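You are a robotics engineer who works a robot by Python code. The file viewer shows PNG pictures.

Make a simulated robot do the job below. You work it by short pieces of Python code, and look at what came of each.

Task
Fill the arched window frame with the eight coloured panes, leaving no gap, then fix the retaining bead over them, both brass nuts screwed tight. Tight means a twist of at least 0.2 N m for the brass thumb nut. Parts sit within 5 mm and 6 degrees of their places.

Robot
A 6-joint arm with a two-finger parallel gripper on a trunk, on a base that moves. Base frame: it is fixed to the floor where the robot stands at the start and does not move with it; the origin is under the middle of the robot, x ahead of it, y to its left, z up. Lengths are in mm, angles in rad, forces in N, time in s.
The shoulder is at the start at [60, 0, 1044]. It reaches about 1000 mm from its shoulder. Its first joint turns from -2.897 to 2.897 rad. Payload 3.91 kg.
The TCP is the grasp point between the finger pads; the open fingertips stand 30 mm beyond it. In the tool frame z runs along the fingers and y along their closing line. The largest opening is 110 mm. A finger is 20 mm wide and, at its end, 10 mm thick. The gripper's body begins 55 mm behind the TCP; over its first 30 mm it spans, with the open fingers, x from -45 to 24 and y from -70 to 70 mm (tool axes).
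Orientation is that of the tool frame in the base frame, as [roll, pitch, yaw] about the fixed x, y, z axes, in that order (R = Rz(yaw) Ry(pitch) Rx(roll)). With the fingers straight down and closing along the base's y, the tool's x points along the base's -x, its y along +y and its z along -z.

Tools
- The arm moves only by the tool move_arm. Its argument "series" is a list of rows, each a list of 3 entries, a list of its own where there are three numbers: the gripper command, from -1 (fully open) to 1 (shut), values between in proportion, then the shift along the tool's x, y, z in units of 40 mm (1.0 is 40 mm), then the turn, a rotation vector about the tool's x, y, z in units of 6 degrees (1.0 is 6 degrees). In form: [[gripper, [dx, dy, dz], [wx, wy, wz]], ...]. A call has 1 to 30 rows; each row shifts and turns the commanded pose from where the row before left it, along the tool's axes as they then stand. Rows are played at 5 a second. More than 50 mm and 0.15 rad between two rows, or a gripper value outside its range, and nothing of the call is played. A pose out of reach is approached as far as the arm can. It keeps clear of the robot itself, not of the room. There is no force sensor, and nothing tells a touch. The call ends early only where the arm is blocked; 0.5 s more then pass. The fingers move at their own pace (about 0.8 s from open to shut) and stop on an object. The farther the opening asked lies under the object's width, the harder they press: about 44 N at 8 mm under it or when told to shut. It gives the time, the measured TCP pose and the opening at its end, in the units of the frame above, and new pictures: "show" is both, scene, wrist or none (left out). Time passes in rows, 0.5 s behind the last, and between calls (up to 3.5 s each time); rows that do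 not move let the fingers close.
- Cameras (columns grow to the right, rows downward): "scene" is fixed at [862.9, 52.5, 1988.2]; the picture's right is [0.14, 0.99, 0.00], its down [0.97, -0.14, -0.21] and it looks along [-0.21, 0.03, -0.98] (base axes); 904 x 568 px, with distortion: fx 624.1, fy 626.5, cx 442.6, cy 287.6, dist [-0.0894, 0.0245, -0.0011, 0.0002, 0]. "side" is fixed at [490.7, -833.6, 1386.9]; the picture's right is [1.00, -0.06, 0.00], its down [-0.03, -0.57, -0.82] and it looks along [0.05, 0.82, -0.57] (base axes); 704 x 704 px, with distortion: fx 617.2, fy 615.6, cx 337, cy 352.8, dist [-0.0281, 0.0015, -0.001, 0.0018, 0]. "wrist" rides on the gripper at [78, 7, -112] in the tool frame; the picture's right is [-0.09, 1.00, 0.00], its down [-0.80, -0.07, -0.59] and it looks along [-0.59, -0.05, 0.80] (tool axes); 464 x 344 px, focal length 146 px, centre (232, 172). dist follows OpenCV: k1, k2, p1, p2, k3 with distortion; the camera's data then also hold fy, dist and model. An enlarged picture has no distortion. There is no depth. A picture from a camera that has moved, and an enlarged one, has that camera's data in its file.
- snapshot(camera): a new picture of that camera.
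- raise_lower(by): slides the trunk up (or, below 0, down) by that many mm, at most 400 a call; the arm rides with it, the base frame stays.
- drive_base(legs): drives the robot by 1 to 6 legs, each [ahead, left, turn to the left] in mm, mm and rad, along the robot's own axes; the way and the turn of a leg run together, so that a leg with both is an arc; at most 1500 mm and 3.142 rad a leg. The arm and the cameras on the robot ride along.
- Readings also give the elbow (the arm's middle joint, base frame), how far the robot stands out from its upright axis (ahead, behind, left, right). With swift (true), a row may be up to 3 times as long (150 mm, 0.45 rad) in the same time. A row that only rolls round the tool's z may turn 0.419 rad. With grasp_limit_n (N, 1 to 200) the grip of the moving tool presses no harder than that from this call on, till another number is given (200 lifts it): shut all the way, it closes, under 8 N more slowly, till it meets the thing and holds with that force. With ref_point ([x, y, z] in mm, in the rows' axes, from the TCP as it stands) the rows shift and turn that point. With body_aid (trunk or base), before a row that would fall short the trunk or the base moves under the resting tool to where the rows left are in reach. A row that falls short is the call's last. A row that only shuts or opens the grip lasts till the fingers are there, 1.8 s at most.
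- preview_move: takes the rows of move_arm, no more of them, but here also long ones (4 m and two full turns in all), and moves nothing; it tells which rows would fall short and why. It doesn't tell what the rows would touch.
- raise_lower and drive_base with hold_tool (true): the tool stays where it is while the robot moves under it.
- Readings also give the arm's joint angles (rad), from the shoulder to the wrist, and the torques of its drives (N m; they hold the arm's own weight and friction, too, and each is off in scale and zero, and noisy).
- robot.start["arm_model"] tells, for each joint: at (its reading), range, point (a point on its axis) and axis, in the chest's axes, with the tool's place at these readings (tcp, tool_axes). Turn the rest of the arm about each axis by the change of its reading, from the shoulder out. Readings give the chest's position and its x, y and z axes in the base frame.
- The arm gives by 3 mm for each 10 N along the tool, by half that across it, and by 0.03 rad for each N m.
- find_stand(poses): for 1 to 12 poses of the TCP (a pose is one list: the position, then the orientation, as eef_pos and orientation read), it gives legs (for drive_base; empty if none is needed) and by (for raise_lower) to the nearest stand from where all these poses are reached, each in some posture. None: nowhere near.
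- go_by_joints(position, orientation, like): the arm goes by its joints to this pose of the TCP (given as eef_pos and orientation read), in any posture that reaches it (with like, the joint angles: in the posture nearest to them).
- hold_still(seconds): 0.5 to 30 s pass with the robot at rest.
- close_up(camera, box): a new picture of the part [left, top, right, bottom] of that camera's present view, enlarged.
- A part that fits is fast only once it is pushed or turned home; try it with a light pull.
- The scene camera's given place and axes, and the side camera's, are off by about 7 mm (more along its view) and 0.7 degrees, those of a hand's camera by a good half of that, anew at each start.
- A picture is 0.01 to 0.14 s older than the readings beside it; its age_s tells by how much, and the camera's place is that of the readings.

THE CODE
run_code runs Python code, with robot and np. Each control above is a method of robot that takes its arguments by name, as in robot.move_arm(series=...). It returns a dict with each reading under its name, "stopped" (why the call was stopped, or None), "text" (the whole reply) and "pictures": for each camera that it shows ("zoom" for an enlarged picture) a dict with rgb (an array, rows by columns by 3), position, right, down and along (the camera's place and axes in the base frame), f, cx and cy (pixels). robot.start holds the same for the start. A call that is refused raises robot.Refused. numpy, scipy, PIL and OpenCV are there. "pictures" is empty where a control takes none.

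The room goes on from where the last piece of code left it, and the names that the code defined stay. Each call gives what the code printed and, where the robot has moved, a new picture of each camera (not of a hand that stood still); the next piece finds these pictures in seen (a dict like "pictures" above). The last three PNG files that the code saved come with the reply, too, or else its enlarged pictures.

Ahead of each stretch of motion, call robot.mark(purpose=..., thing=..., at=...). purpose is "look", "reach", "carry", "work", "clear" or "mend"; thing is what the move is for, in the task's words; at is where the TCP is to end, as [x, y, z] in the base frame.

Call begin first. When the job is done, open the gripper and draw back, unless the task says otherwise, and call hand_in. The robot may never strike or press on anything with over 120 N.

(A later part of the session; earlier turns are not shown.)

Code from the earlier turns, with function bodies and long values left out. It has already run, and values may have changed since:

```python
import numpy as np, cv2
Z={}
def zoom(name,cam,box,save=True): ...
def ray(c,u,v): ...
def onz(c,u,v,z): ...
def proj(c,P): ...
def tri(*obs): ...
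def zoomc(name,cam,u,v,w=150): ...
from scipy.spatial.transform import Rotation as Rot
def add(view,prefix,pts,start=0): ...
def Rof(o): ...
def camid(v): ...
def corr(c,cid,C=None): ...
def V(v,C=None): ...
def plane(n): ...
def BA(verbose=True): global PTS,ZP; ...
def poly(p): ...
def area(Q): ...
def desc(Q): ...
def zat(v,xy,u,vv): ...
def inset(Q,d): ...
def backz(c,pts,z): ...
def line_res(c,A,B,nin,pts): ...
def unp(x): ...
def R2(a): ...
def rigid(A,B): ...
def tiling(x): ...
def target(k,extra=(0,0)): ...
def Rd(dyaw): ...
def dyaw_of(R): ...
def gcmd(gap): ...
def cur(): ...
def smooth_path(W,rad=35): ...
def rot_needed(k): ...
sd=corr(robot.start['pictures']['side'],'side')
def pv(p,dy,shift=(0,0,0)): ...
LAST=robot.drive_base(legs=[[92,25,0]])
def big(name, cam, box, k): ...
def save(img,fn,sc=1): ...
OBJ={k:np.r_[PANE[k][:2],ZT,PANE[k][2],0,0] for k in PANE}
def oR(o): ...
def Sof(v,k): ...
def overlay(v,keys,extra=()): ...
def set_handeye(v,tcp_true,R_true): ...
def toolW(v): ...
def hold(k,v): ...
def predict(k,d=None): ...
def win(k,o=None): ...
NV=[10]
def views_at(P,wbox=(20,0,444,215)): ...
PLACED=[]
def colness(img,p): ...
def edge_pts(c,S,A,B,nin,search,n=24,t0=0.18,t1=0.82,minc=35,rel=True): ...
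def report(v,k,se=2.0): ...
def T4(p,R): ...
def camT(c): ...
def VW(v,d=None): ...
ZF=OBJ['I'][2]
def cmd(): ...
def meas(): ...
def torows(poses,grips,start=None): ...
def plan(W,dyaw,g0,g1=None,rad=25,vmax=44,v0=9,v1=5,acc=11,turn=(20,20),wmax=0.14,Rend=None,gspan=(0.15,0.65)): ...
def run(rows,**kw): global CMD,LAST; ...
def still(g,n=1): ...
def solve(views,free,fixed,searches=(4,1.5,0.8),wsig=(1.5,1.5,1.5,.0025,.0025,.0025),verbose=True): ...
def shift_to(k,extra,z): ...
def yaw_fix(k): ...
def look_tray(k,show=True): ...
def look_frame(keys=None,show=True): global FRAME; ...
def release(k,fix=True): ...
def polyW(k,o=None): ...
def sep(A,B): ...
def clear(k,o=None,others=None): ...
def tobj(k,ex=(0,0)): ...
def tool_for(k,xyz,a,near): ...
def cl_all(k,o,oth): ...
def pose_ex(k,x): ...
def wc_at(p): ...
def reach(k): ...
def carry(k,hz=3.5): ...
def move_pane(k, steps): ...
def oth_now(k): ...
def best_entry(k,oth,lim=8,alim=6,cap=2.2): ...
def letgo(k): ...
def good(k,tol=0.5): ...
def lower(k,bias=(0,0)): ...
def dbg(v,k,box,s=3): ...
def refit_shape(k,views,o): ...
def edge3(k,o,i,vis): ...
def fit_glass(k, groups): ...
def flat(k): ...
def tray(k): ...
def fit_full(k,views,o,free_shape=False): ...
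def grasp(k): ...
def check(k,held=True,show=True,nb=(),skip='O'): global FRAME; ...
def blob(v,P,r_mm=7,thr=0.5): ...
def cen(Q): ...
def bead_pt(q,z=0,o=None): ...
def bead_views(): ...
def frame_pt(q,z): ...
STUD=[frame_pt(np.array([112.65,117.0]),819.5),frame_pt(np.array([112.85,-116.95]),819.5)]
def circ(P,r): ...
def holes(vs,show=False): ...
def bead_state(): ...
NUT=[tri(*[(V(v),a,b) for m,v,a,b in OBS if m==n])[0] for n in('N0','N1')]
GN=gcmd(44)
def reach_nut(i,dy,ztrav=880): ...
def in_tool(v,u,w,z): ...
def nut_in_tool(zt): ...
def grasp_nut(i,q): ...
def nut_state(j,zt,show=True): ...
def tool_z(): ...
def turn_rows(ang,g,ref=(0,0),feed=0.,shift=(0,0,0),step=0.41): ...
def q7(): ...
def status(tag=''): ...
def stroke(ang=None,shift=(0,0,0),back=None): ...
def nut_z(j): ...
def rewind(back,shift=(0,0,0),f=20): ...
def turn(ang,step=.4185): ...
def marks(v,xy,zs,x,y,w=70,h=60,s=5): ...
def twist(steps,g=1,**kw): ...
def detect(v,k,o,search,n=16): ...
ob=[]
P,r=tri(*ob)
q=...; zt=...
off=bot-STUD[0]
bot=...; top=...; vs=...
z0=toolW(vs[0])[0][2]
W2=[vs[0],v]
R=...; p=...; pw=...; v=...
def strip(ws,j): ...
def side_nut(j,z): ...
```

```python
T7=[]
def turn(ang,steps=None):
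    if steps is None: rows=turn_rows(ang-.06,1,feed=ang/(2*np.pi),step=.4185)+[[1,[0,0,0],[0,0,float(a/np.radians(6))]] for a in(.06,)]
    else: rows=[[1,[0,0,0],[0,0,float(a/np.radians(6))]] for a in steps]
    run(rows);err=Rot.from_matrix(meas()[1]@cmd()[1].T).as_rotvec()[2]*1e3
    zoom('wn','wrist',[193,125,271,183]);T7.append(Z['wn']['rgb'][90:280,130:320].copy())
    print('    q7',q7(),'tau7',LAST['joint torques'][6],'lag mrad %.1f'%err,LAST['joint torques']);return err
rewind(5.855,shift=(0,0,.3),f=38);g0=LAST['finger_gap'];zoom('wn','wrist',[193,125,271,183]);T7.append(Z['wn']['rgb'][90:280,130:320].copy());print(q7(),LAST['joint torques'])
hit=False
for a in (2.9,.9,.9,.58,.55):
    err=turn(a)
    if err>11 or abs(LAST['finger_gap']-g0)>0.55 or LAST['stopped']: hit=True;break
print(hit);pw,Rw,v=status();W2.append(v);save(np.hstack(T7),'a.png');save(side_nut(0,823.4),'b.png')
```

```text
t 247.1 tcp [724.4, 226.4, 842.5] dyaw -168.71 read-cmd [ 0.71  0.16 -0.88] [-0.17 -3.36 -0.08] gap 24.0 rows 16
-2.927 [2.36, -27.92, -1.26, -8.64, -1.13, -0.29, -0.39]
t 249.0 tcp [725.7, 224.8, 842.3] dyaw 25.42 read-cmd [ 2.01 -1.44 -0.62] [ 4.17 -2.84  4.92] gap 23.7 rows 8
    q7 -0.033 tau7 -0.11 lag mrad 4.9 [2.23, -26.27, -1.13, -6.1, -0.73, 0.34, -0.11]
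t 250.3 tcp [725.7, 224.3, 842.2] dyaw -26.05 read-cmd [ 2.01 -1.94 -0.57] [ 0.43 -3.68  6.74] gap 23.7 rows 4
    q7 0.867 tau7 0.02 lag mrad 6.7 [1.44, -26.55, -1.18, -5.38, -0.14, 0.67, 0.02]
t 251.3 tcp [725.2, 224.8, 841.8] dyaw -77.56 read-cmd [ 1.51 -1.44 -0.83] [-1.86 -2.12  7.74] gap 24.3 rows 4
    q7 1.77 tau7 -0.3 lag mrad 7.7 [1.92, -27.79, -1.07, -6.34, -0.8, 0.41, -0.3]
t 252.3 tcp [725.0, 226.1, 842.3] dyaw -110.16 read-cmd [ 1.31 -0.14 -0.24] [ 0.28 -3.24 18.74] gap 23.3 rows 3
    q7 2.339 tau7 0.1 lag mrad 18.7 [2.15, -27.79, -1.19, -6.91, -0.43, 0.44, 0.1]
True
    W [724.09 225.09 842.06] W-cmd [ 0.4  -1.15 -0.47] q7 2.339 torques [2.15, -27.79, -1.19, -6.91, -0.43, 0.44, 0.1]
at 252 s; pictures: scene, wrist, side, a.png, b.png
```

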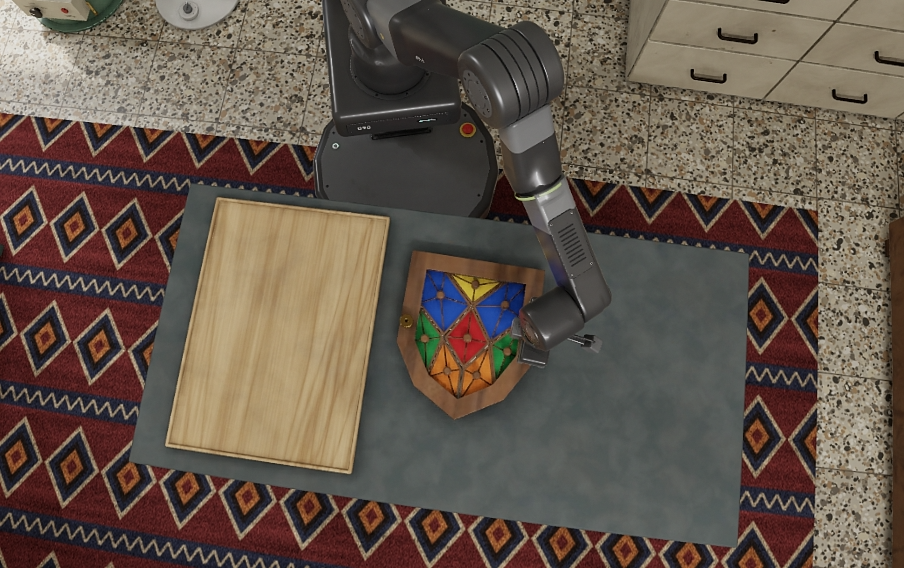

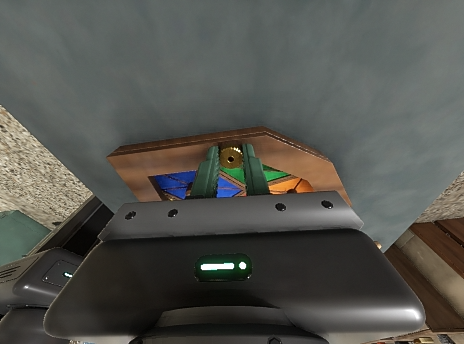

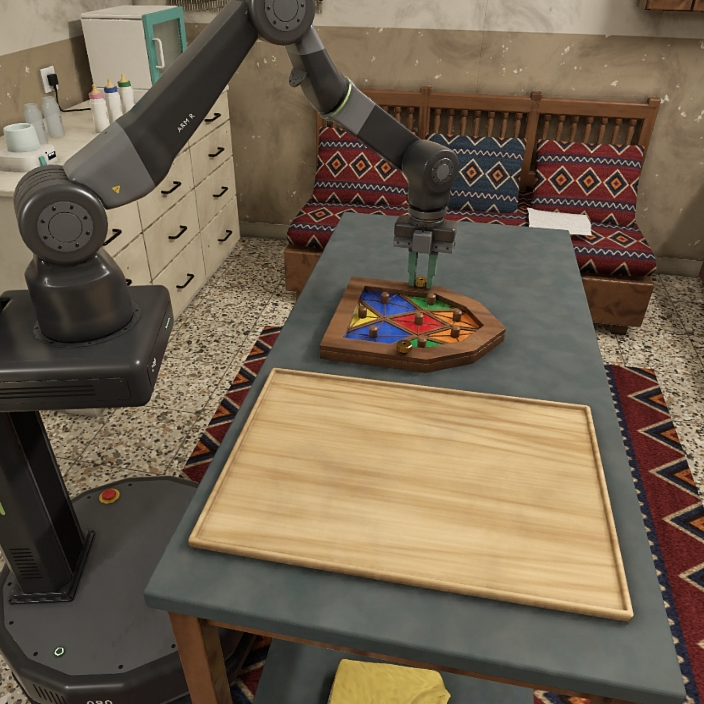

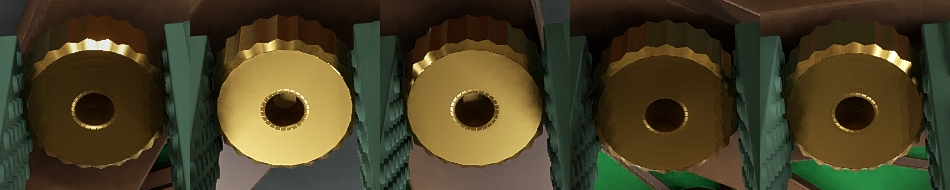

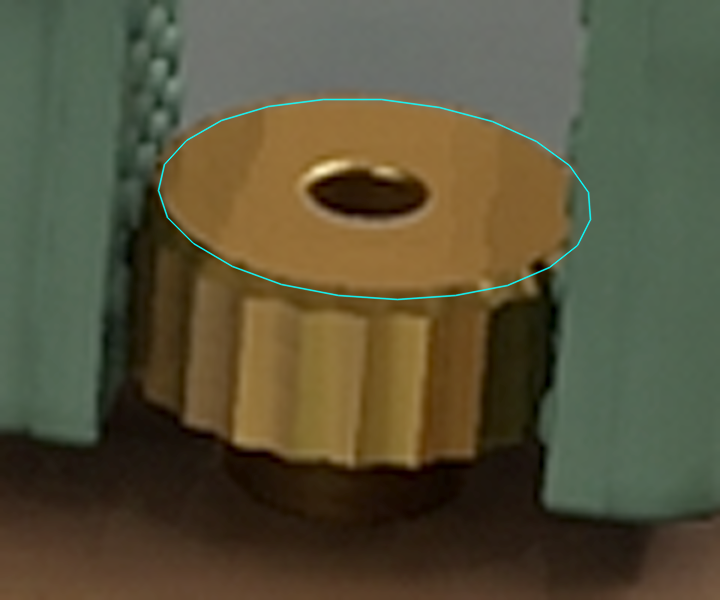

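```python
p,R=cmd();end=np.array([600.,330.,965.]);robot.mark(purpose='clear',thing='brass thumb nut',at=end.tolist())
run(still(GN));run(plan([[p[0],p[1],905],end],dyaw_of(R),GN,-1,rad=25,v0=8,v1=8,gspan=(.4,.9)))
NV[0]+=1;n=NV[0];big(f'sc_{n}','scene',[390,243,554,427],6);big(f'sd_{n}','side',[315,268,512,375],6);fv=[f'sc_{n}',f'sd_{n}']
solve(fv,{k:np.array([2,2,1,.03,.01,.01]) for k in PLACED},[],searches=(2,.8),verbose=False)
solve(fv,{'D':np.array([2,2,1,.01,.005,.005])},[],searches=(2.5,1.2,.8))
save(Z[fv[0]]['rgb'],'a.png');save(Z[fv[1]]['rgb'],'b.png')
for j in(0,1): print(j,[proj(V(v),np.r_[STUD[j][:2],823.5])[0].round(1) for v in fv])
for k in PLACED: print(k,win(k),'top %.2f'%(OBJ[k][2]-ZF),np.degrees(OBJ[k][4:]))
```

```text
t 253.0 tcp [723.7, 225.8, 839.9] dyaw -111.19 read-cmd [ 0.01 -0.44 -2.64] [-2.91 -3.09  0.74] gap 44.5 rows 1
t 255.0 tcp [604.0, 330.5, 963.6] dyaw -111.36 read-cmd [ 4.   0.5 -1.4] [ 2.68 -5.26 -2.27] gap 110.0 rows 8
  sc/D:5,0.49 sc/E:1,0.34 sd/D:4,0.38 sd/E:2,0.39
   D [581.83 145.78 806.78] [-16.83  -0.05   0.13]
0 [array([842.2, 582.6]), array([639.9,  98.6])]
1 [array([101.3, 464.1]), array([536.7, 484.1])]
B [-0.07  0.41 -0.03] top -0.08 [-0.1  -0.02]
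Y [ 0.37 -0.02  0.17] top 0.26 [-0.07  0.07]
C [-0.14 -1.06  0.1 ] top 0.19 [-0.01  0.13]
G [ 0.69  0.44 -0.14] top -0.09 [-0.08 -0.08]
H [ 1.02 -1.01  0.11] top 0.19 [0.01 0.07]
O [0.35 0.83 0.27] top 0.39 [ 0.13 -0.19]
P [ 1.25 -0.81 -0.02] top 0.46 [0.18 0.12]
R [0.06 0.26 0.64] top 0.14 [-0.25  0.12]
at 255 s; pictures: scene, wrist, side, a.png, b.png
```

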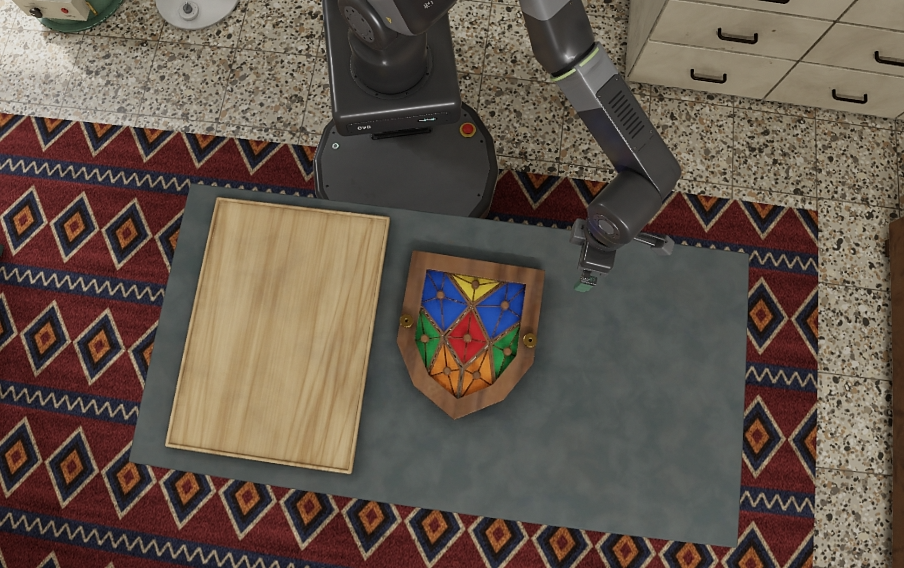

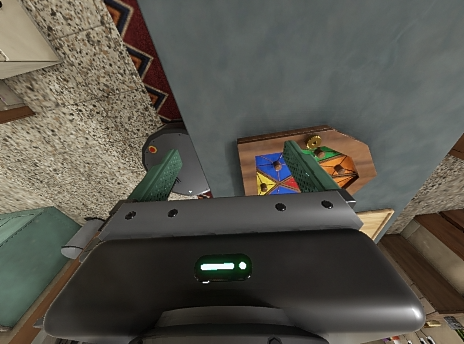

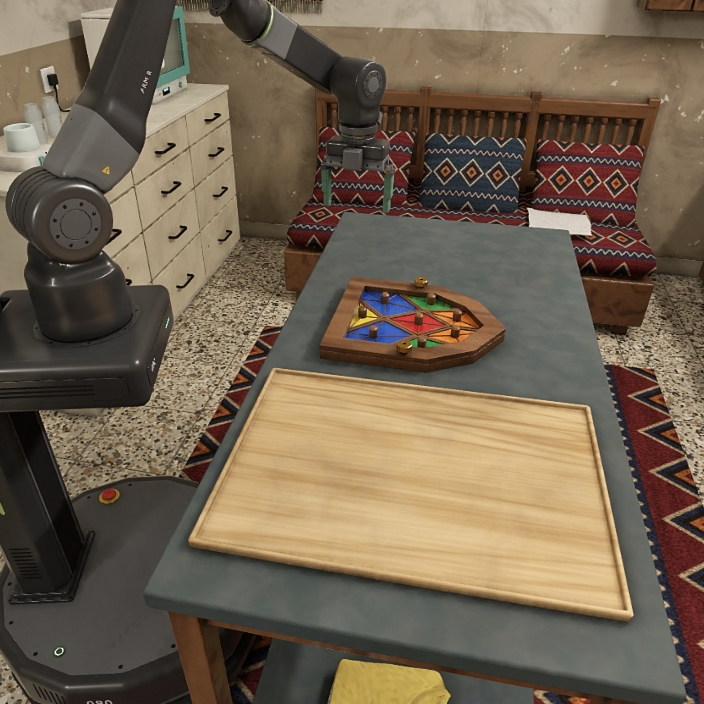

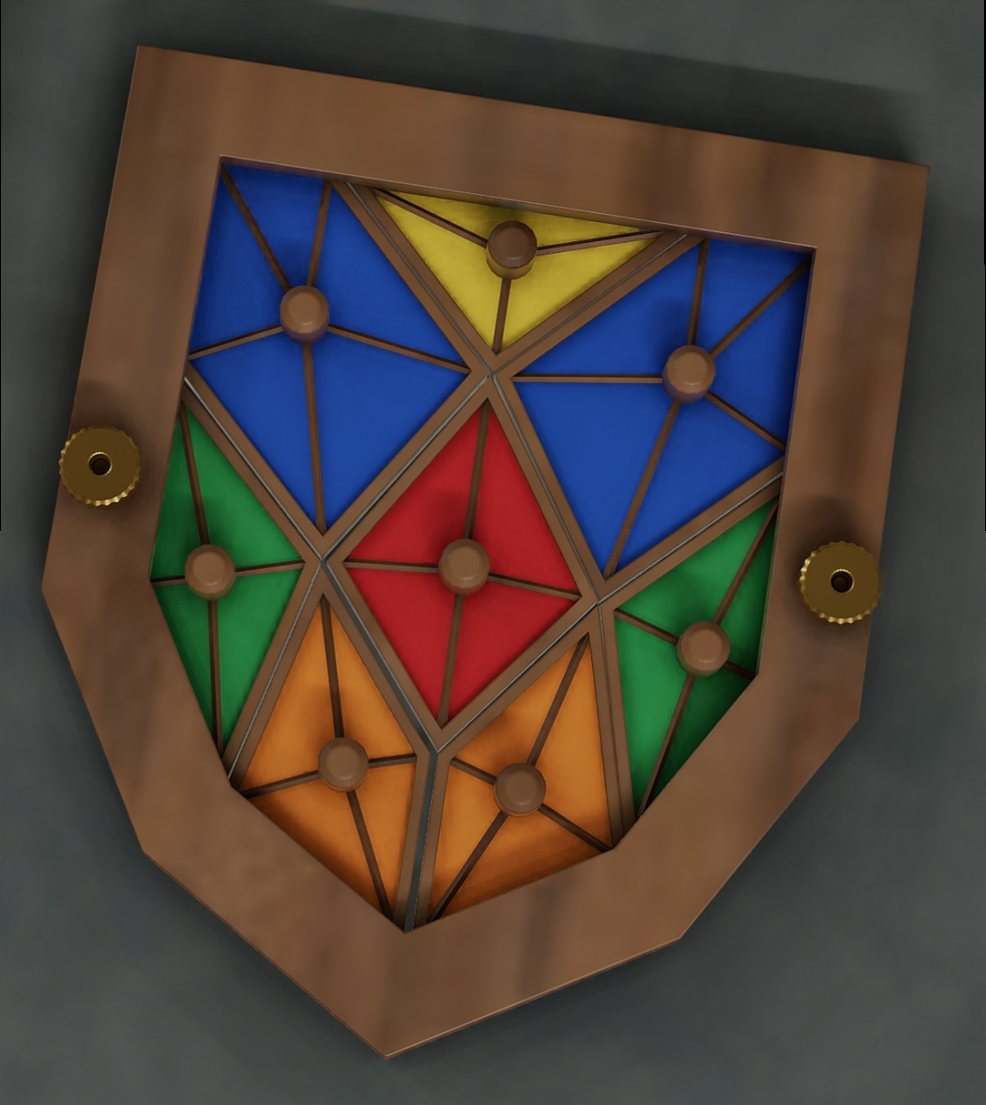

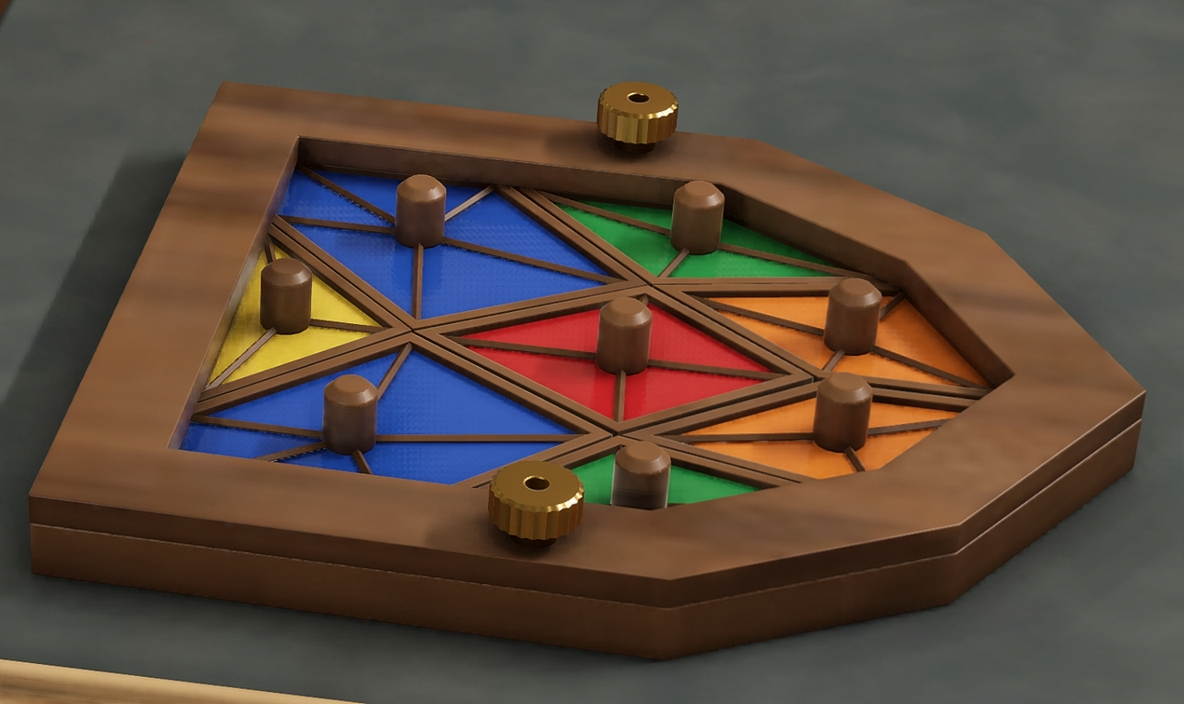

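Request:
hand_in()

```text
Handed in.
```

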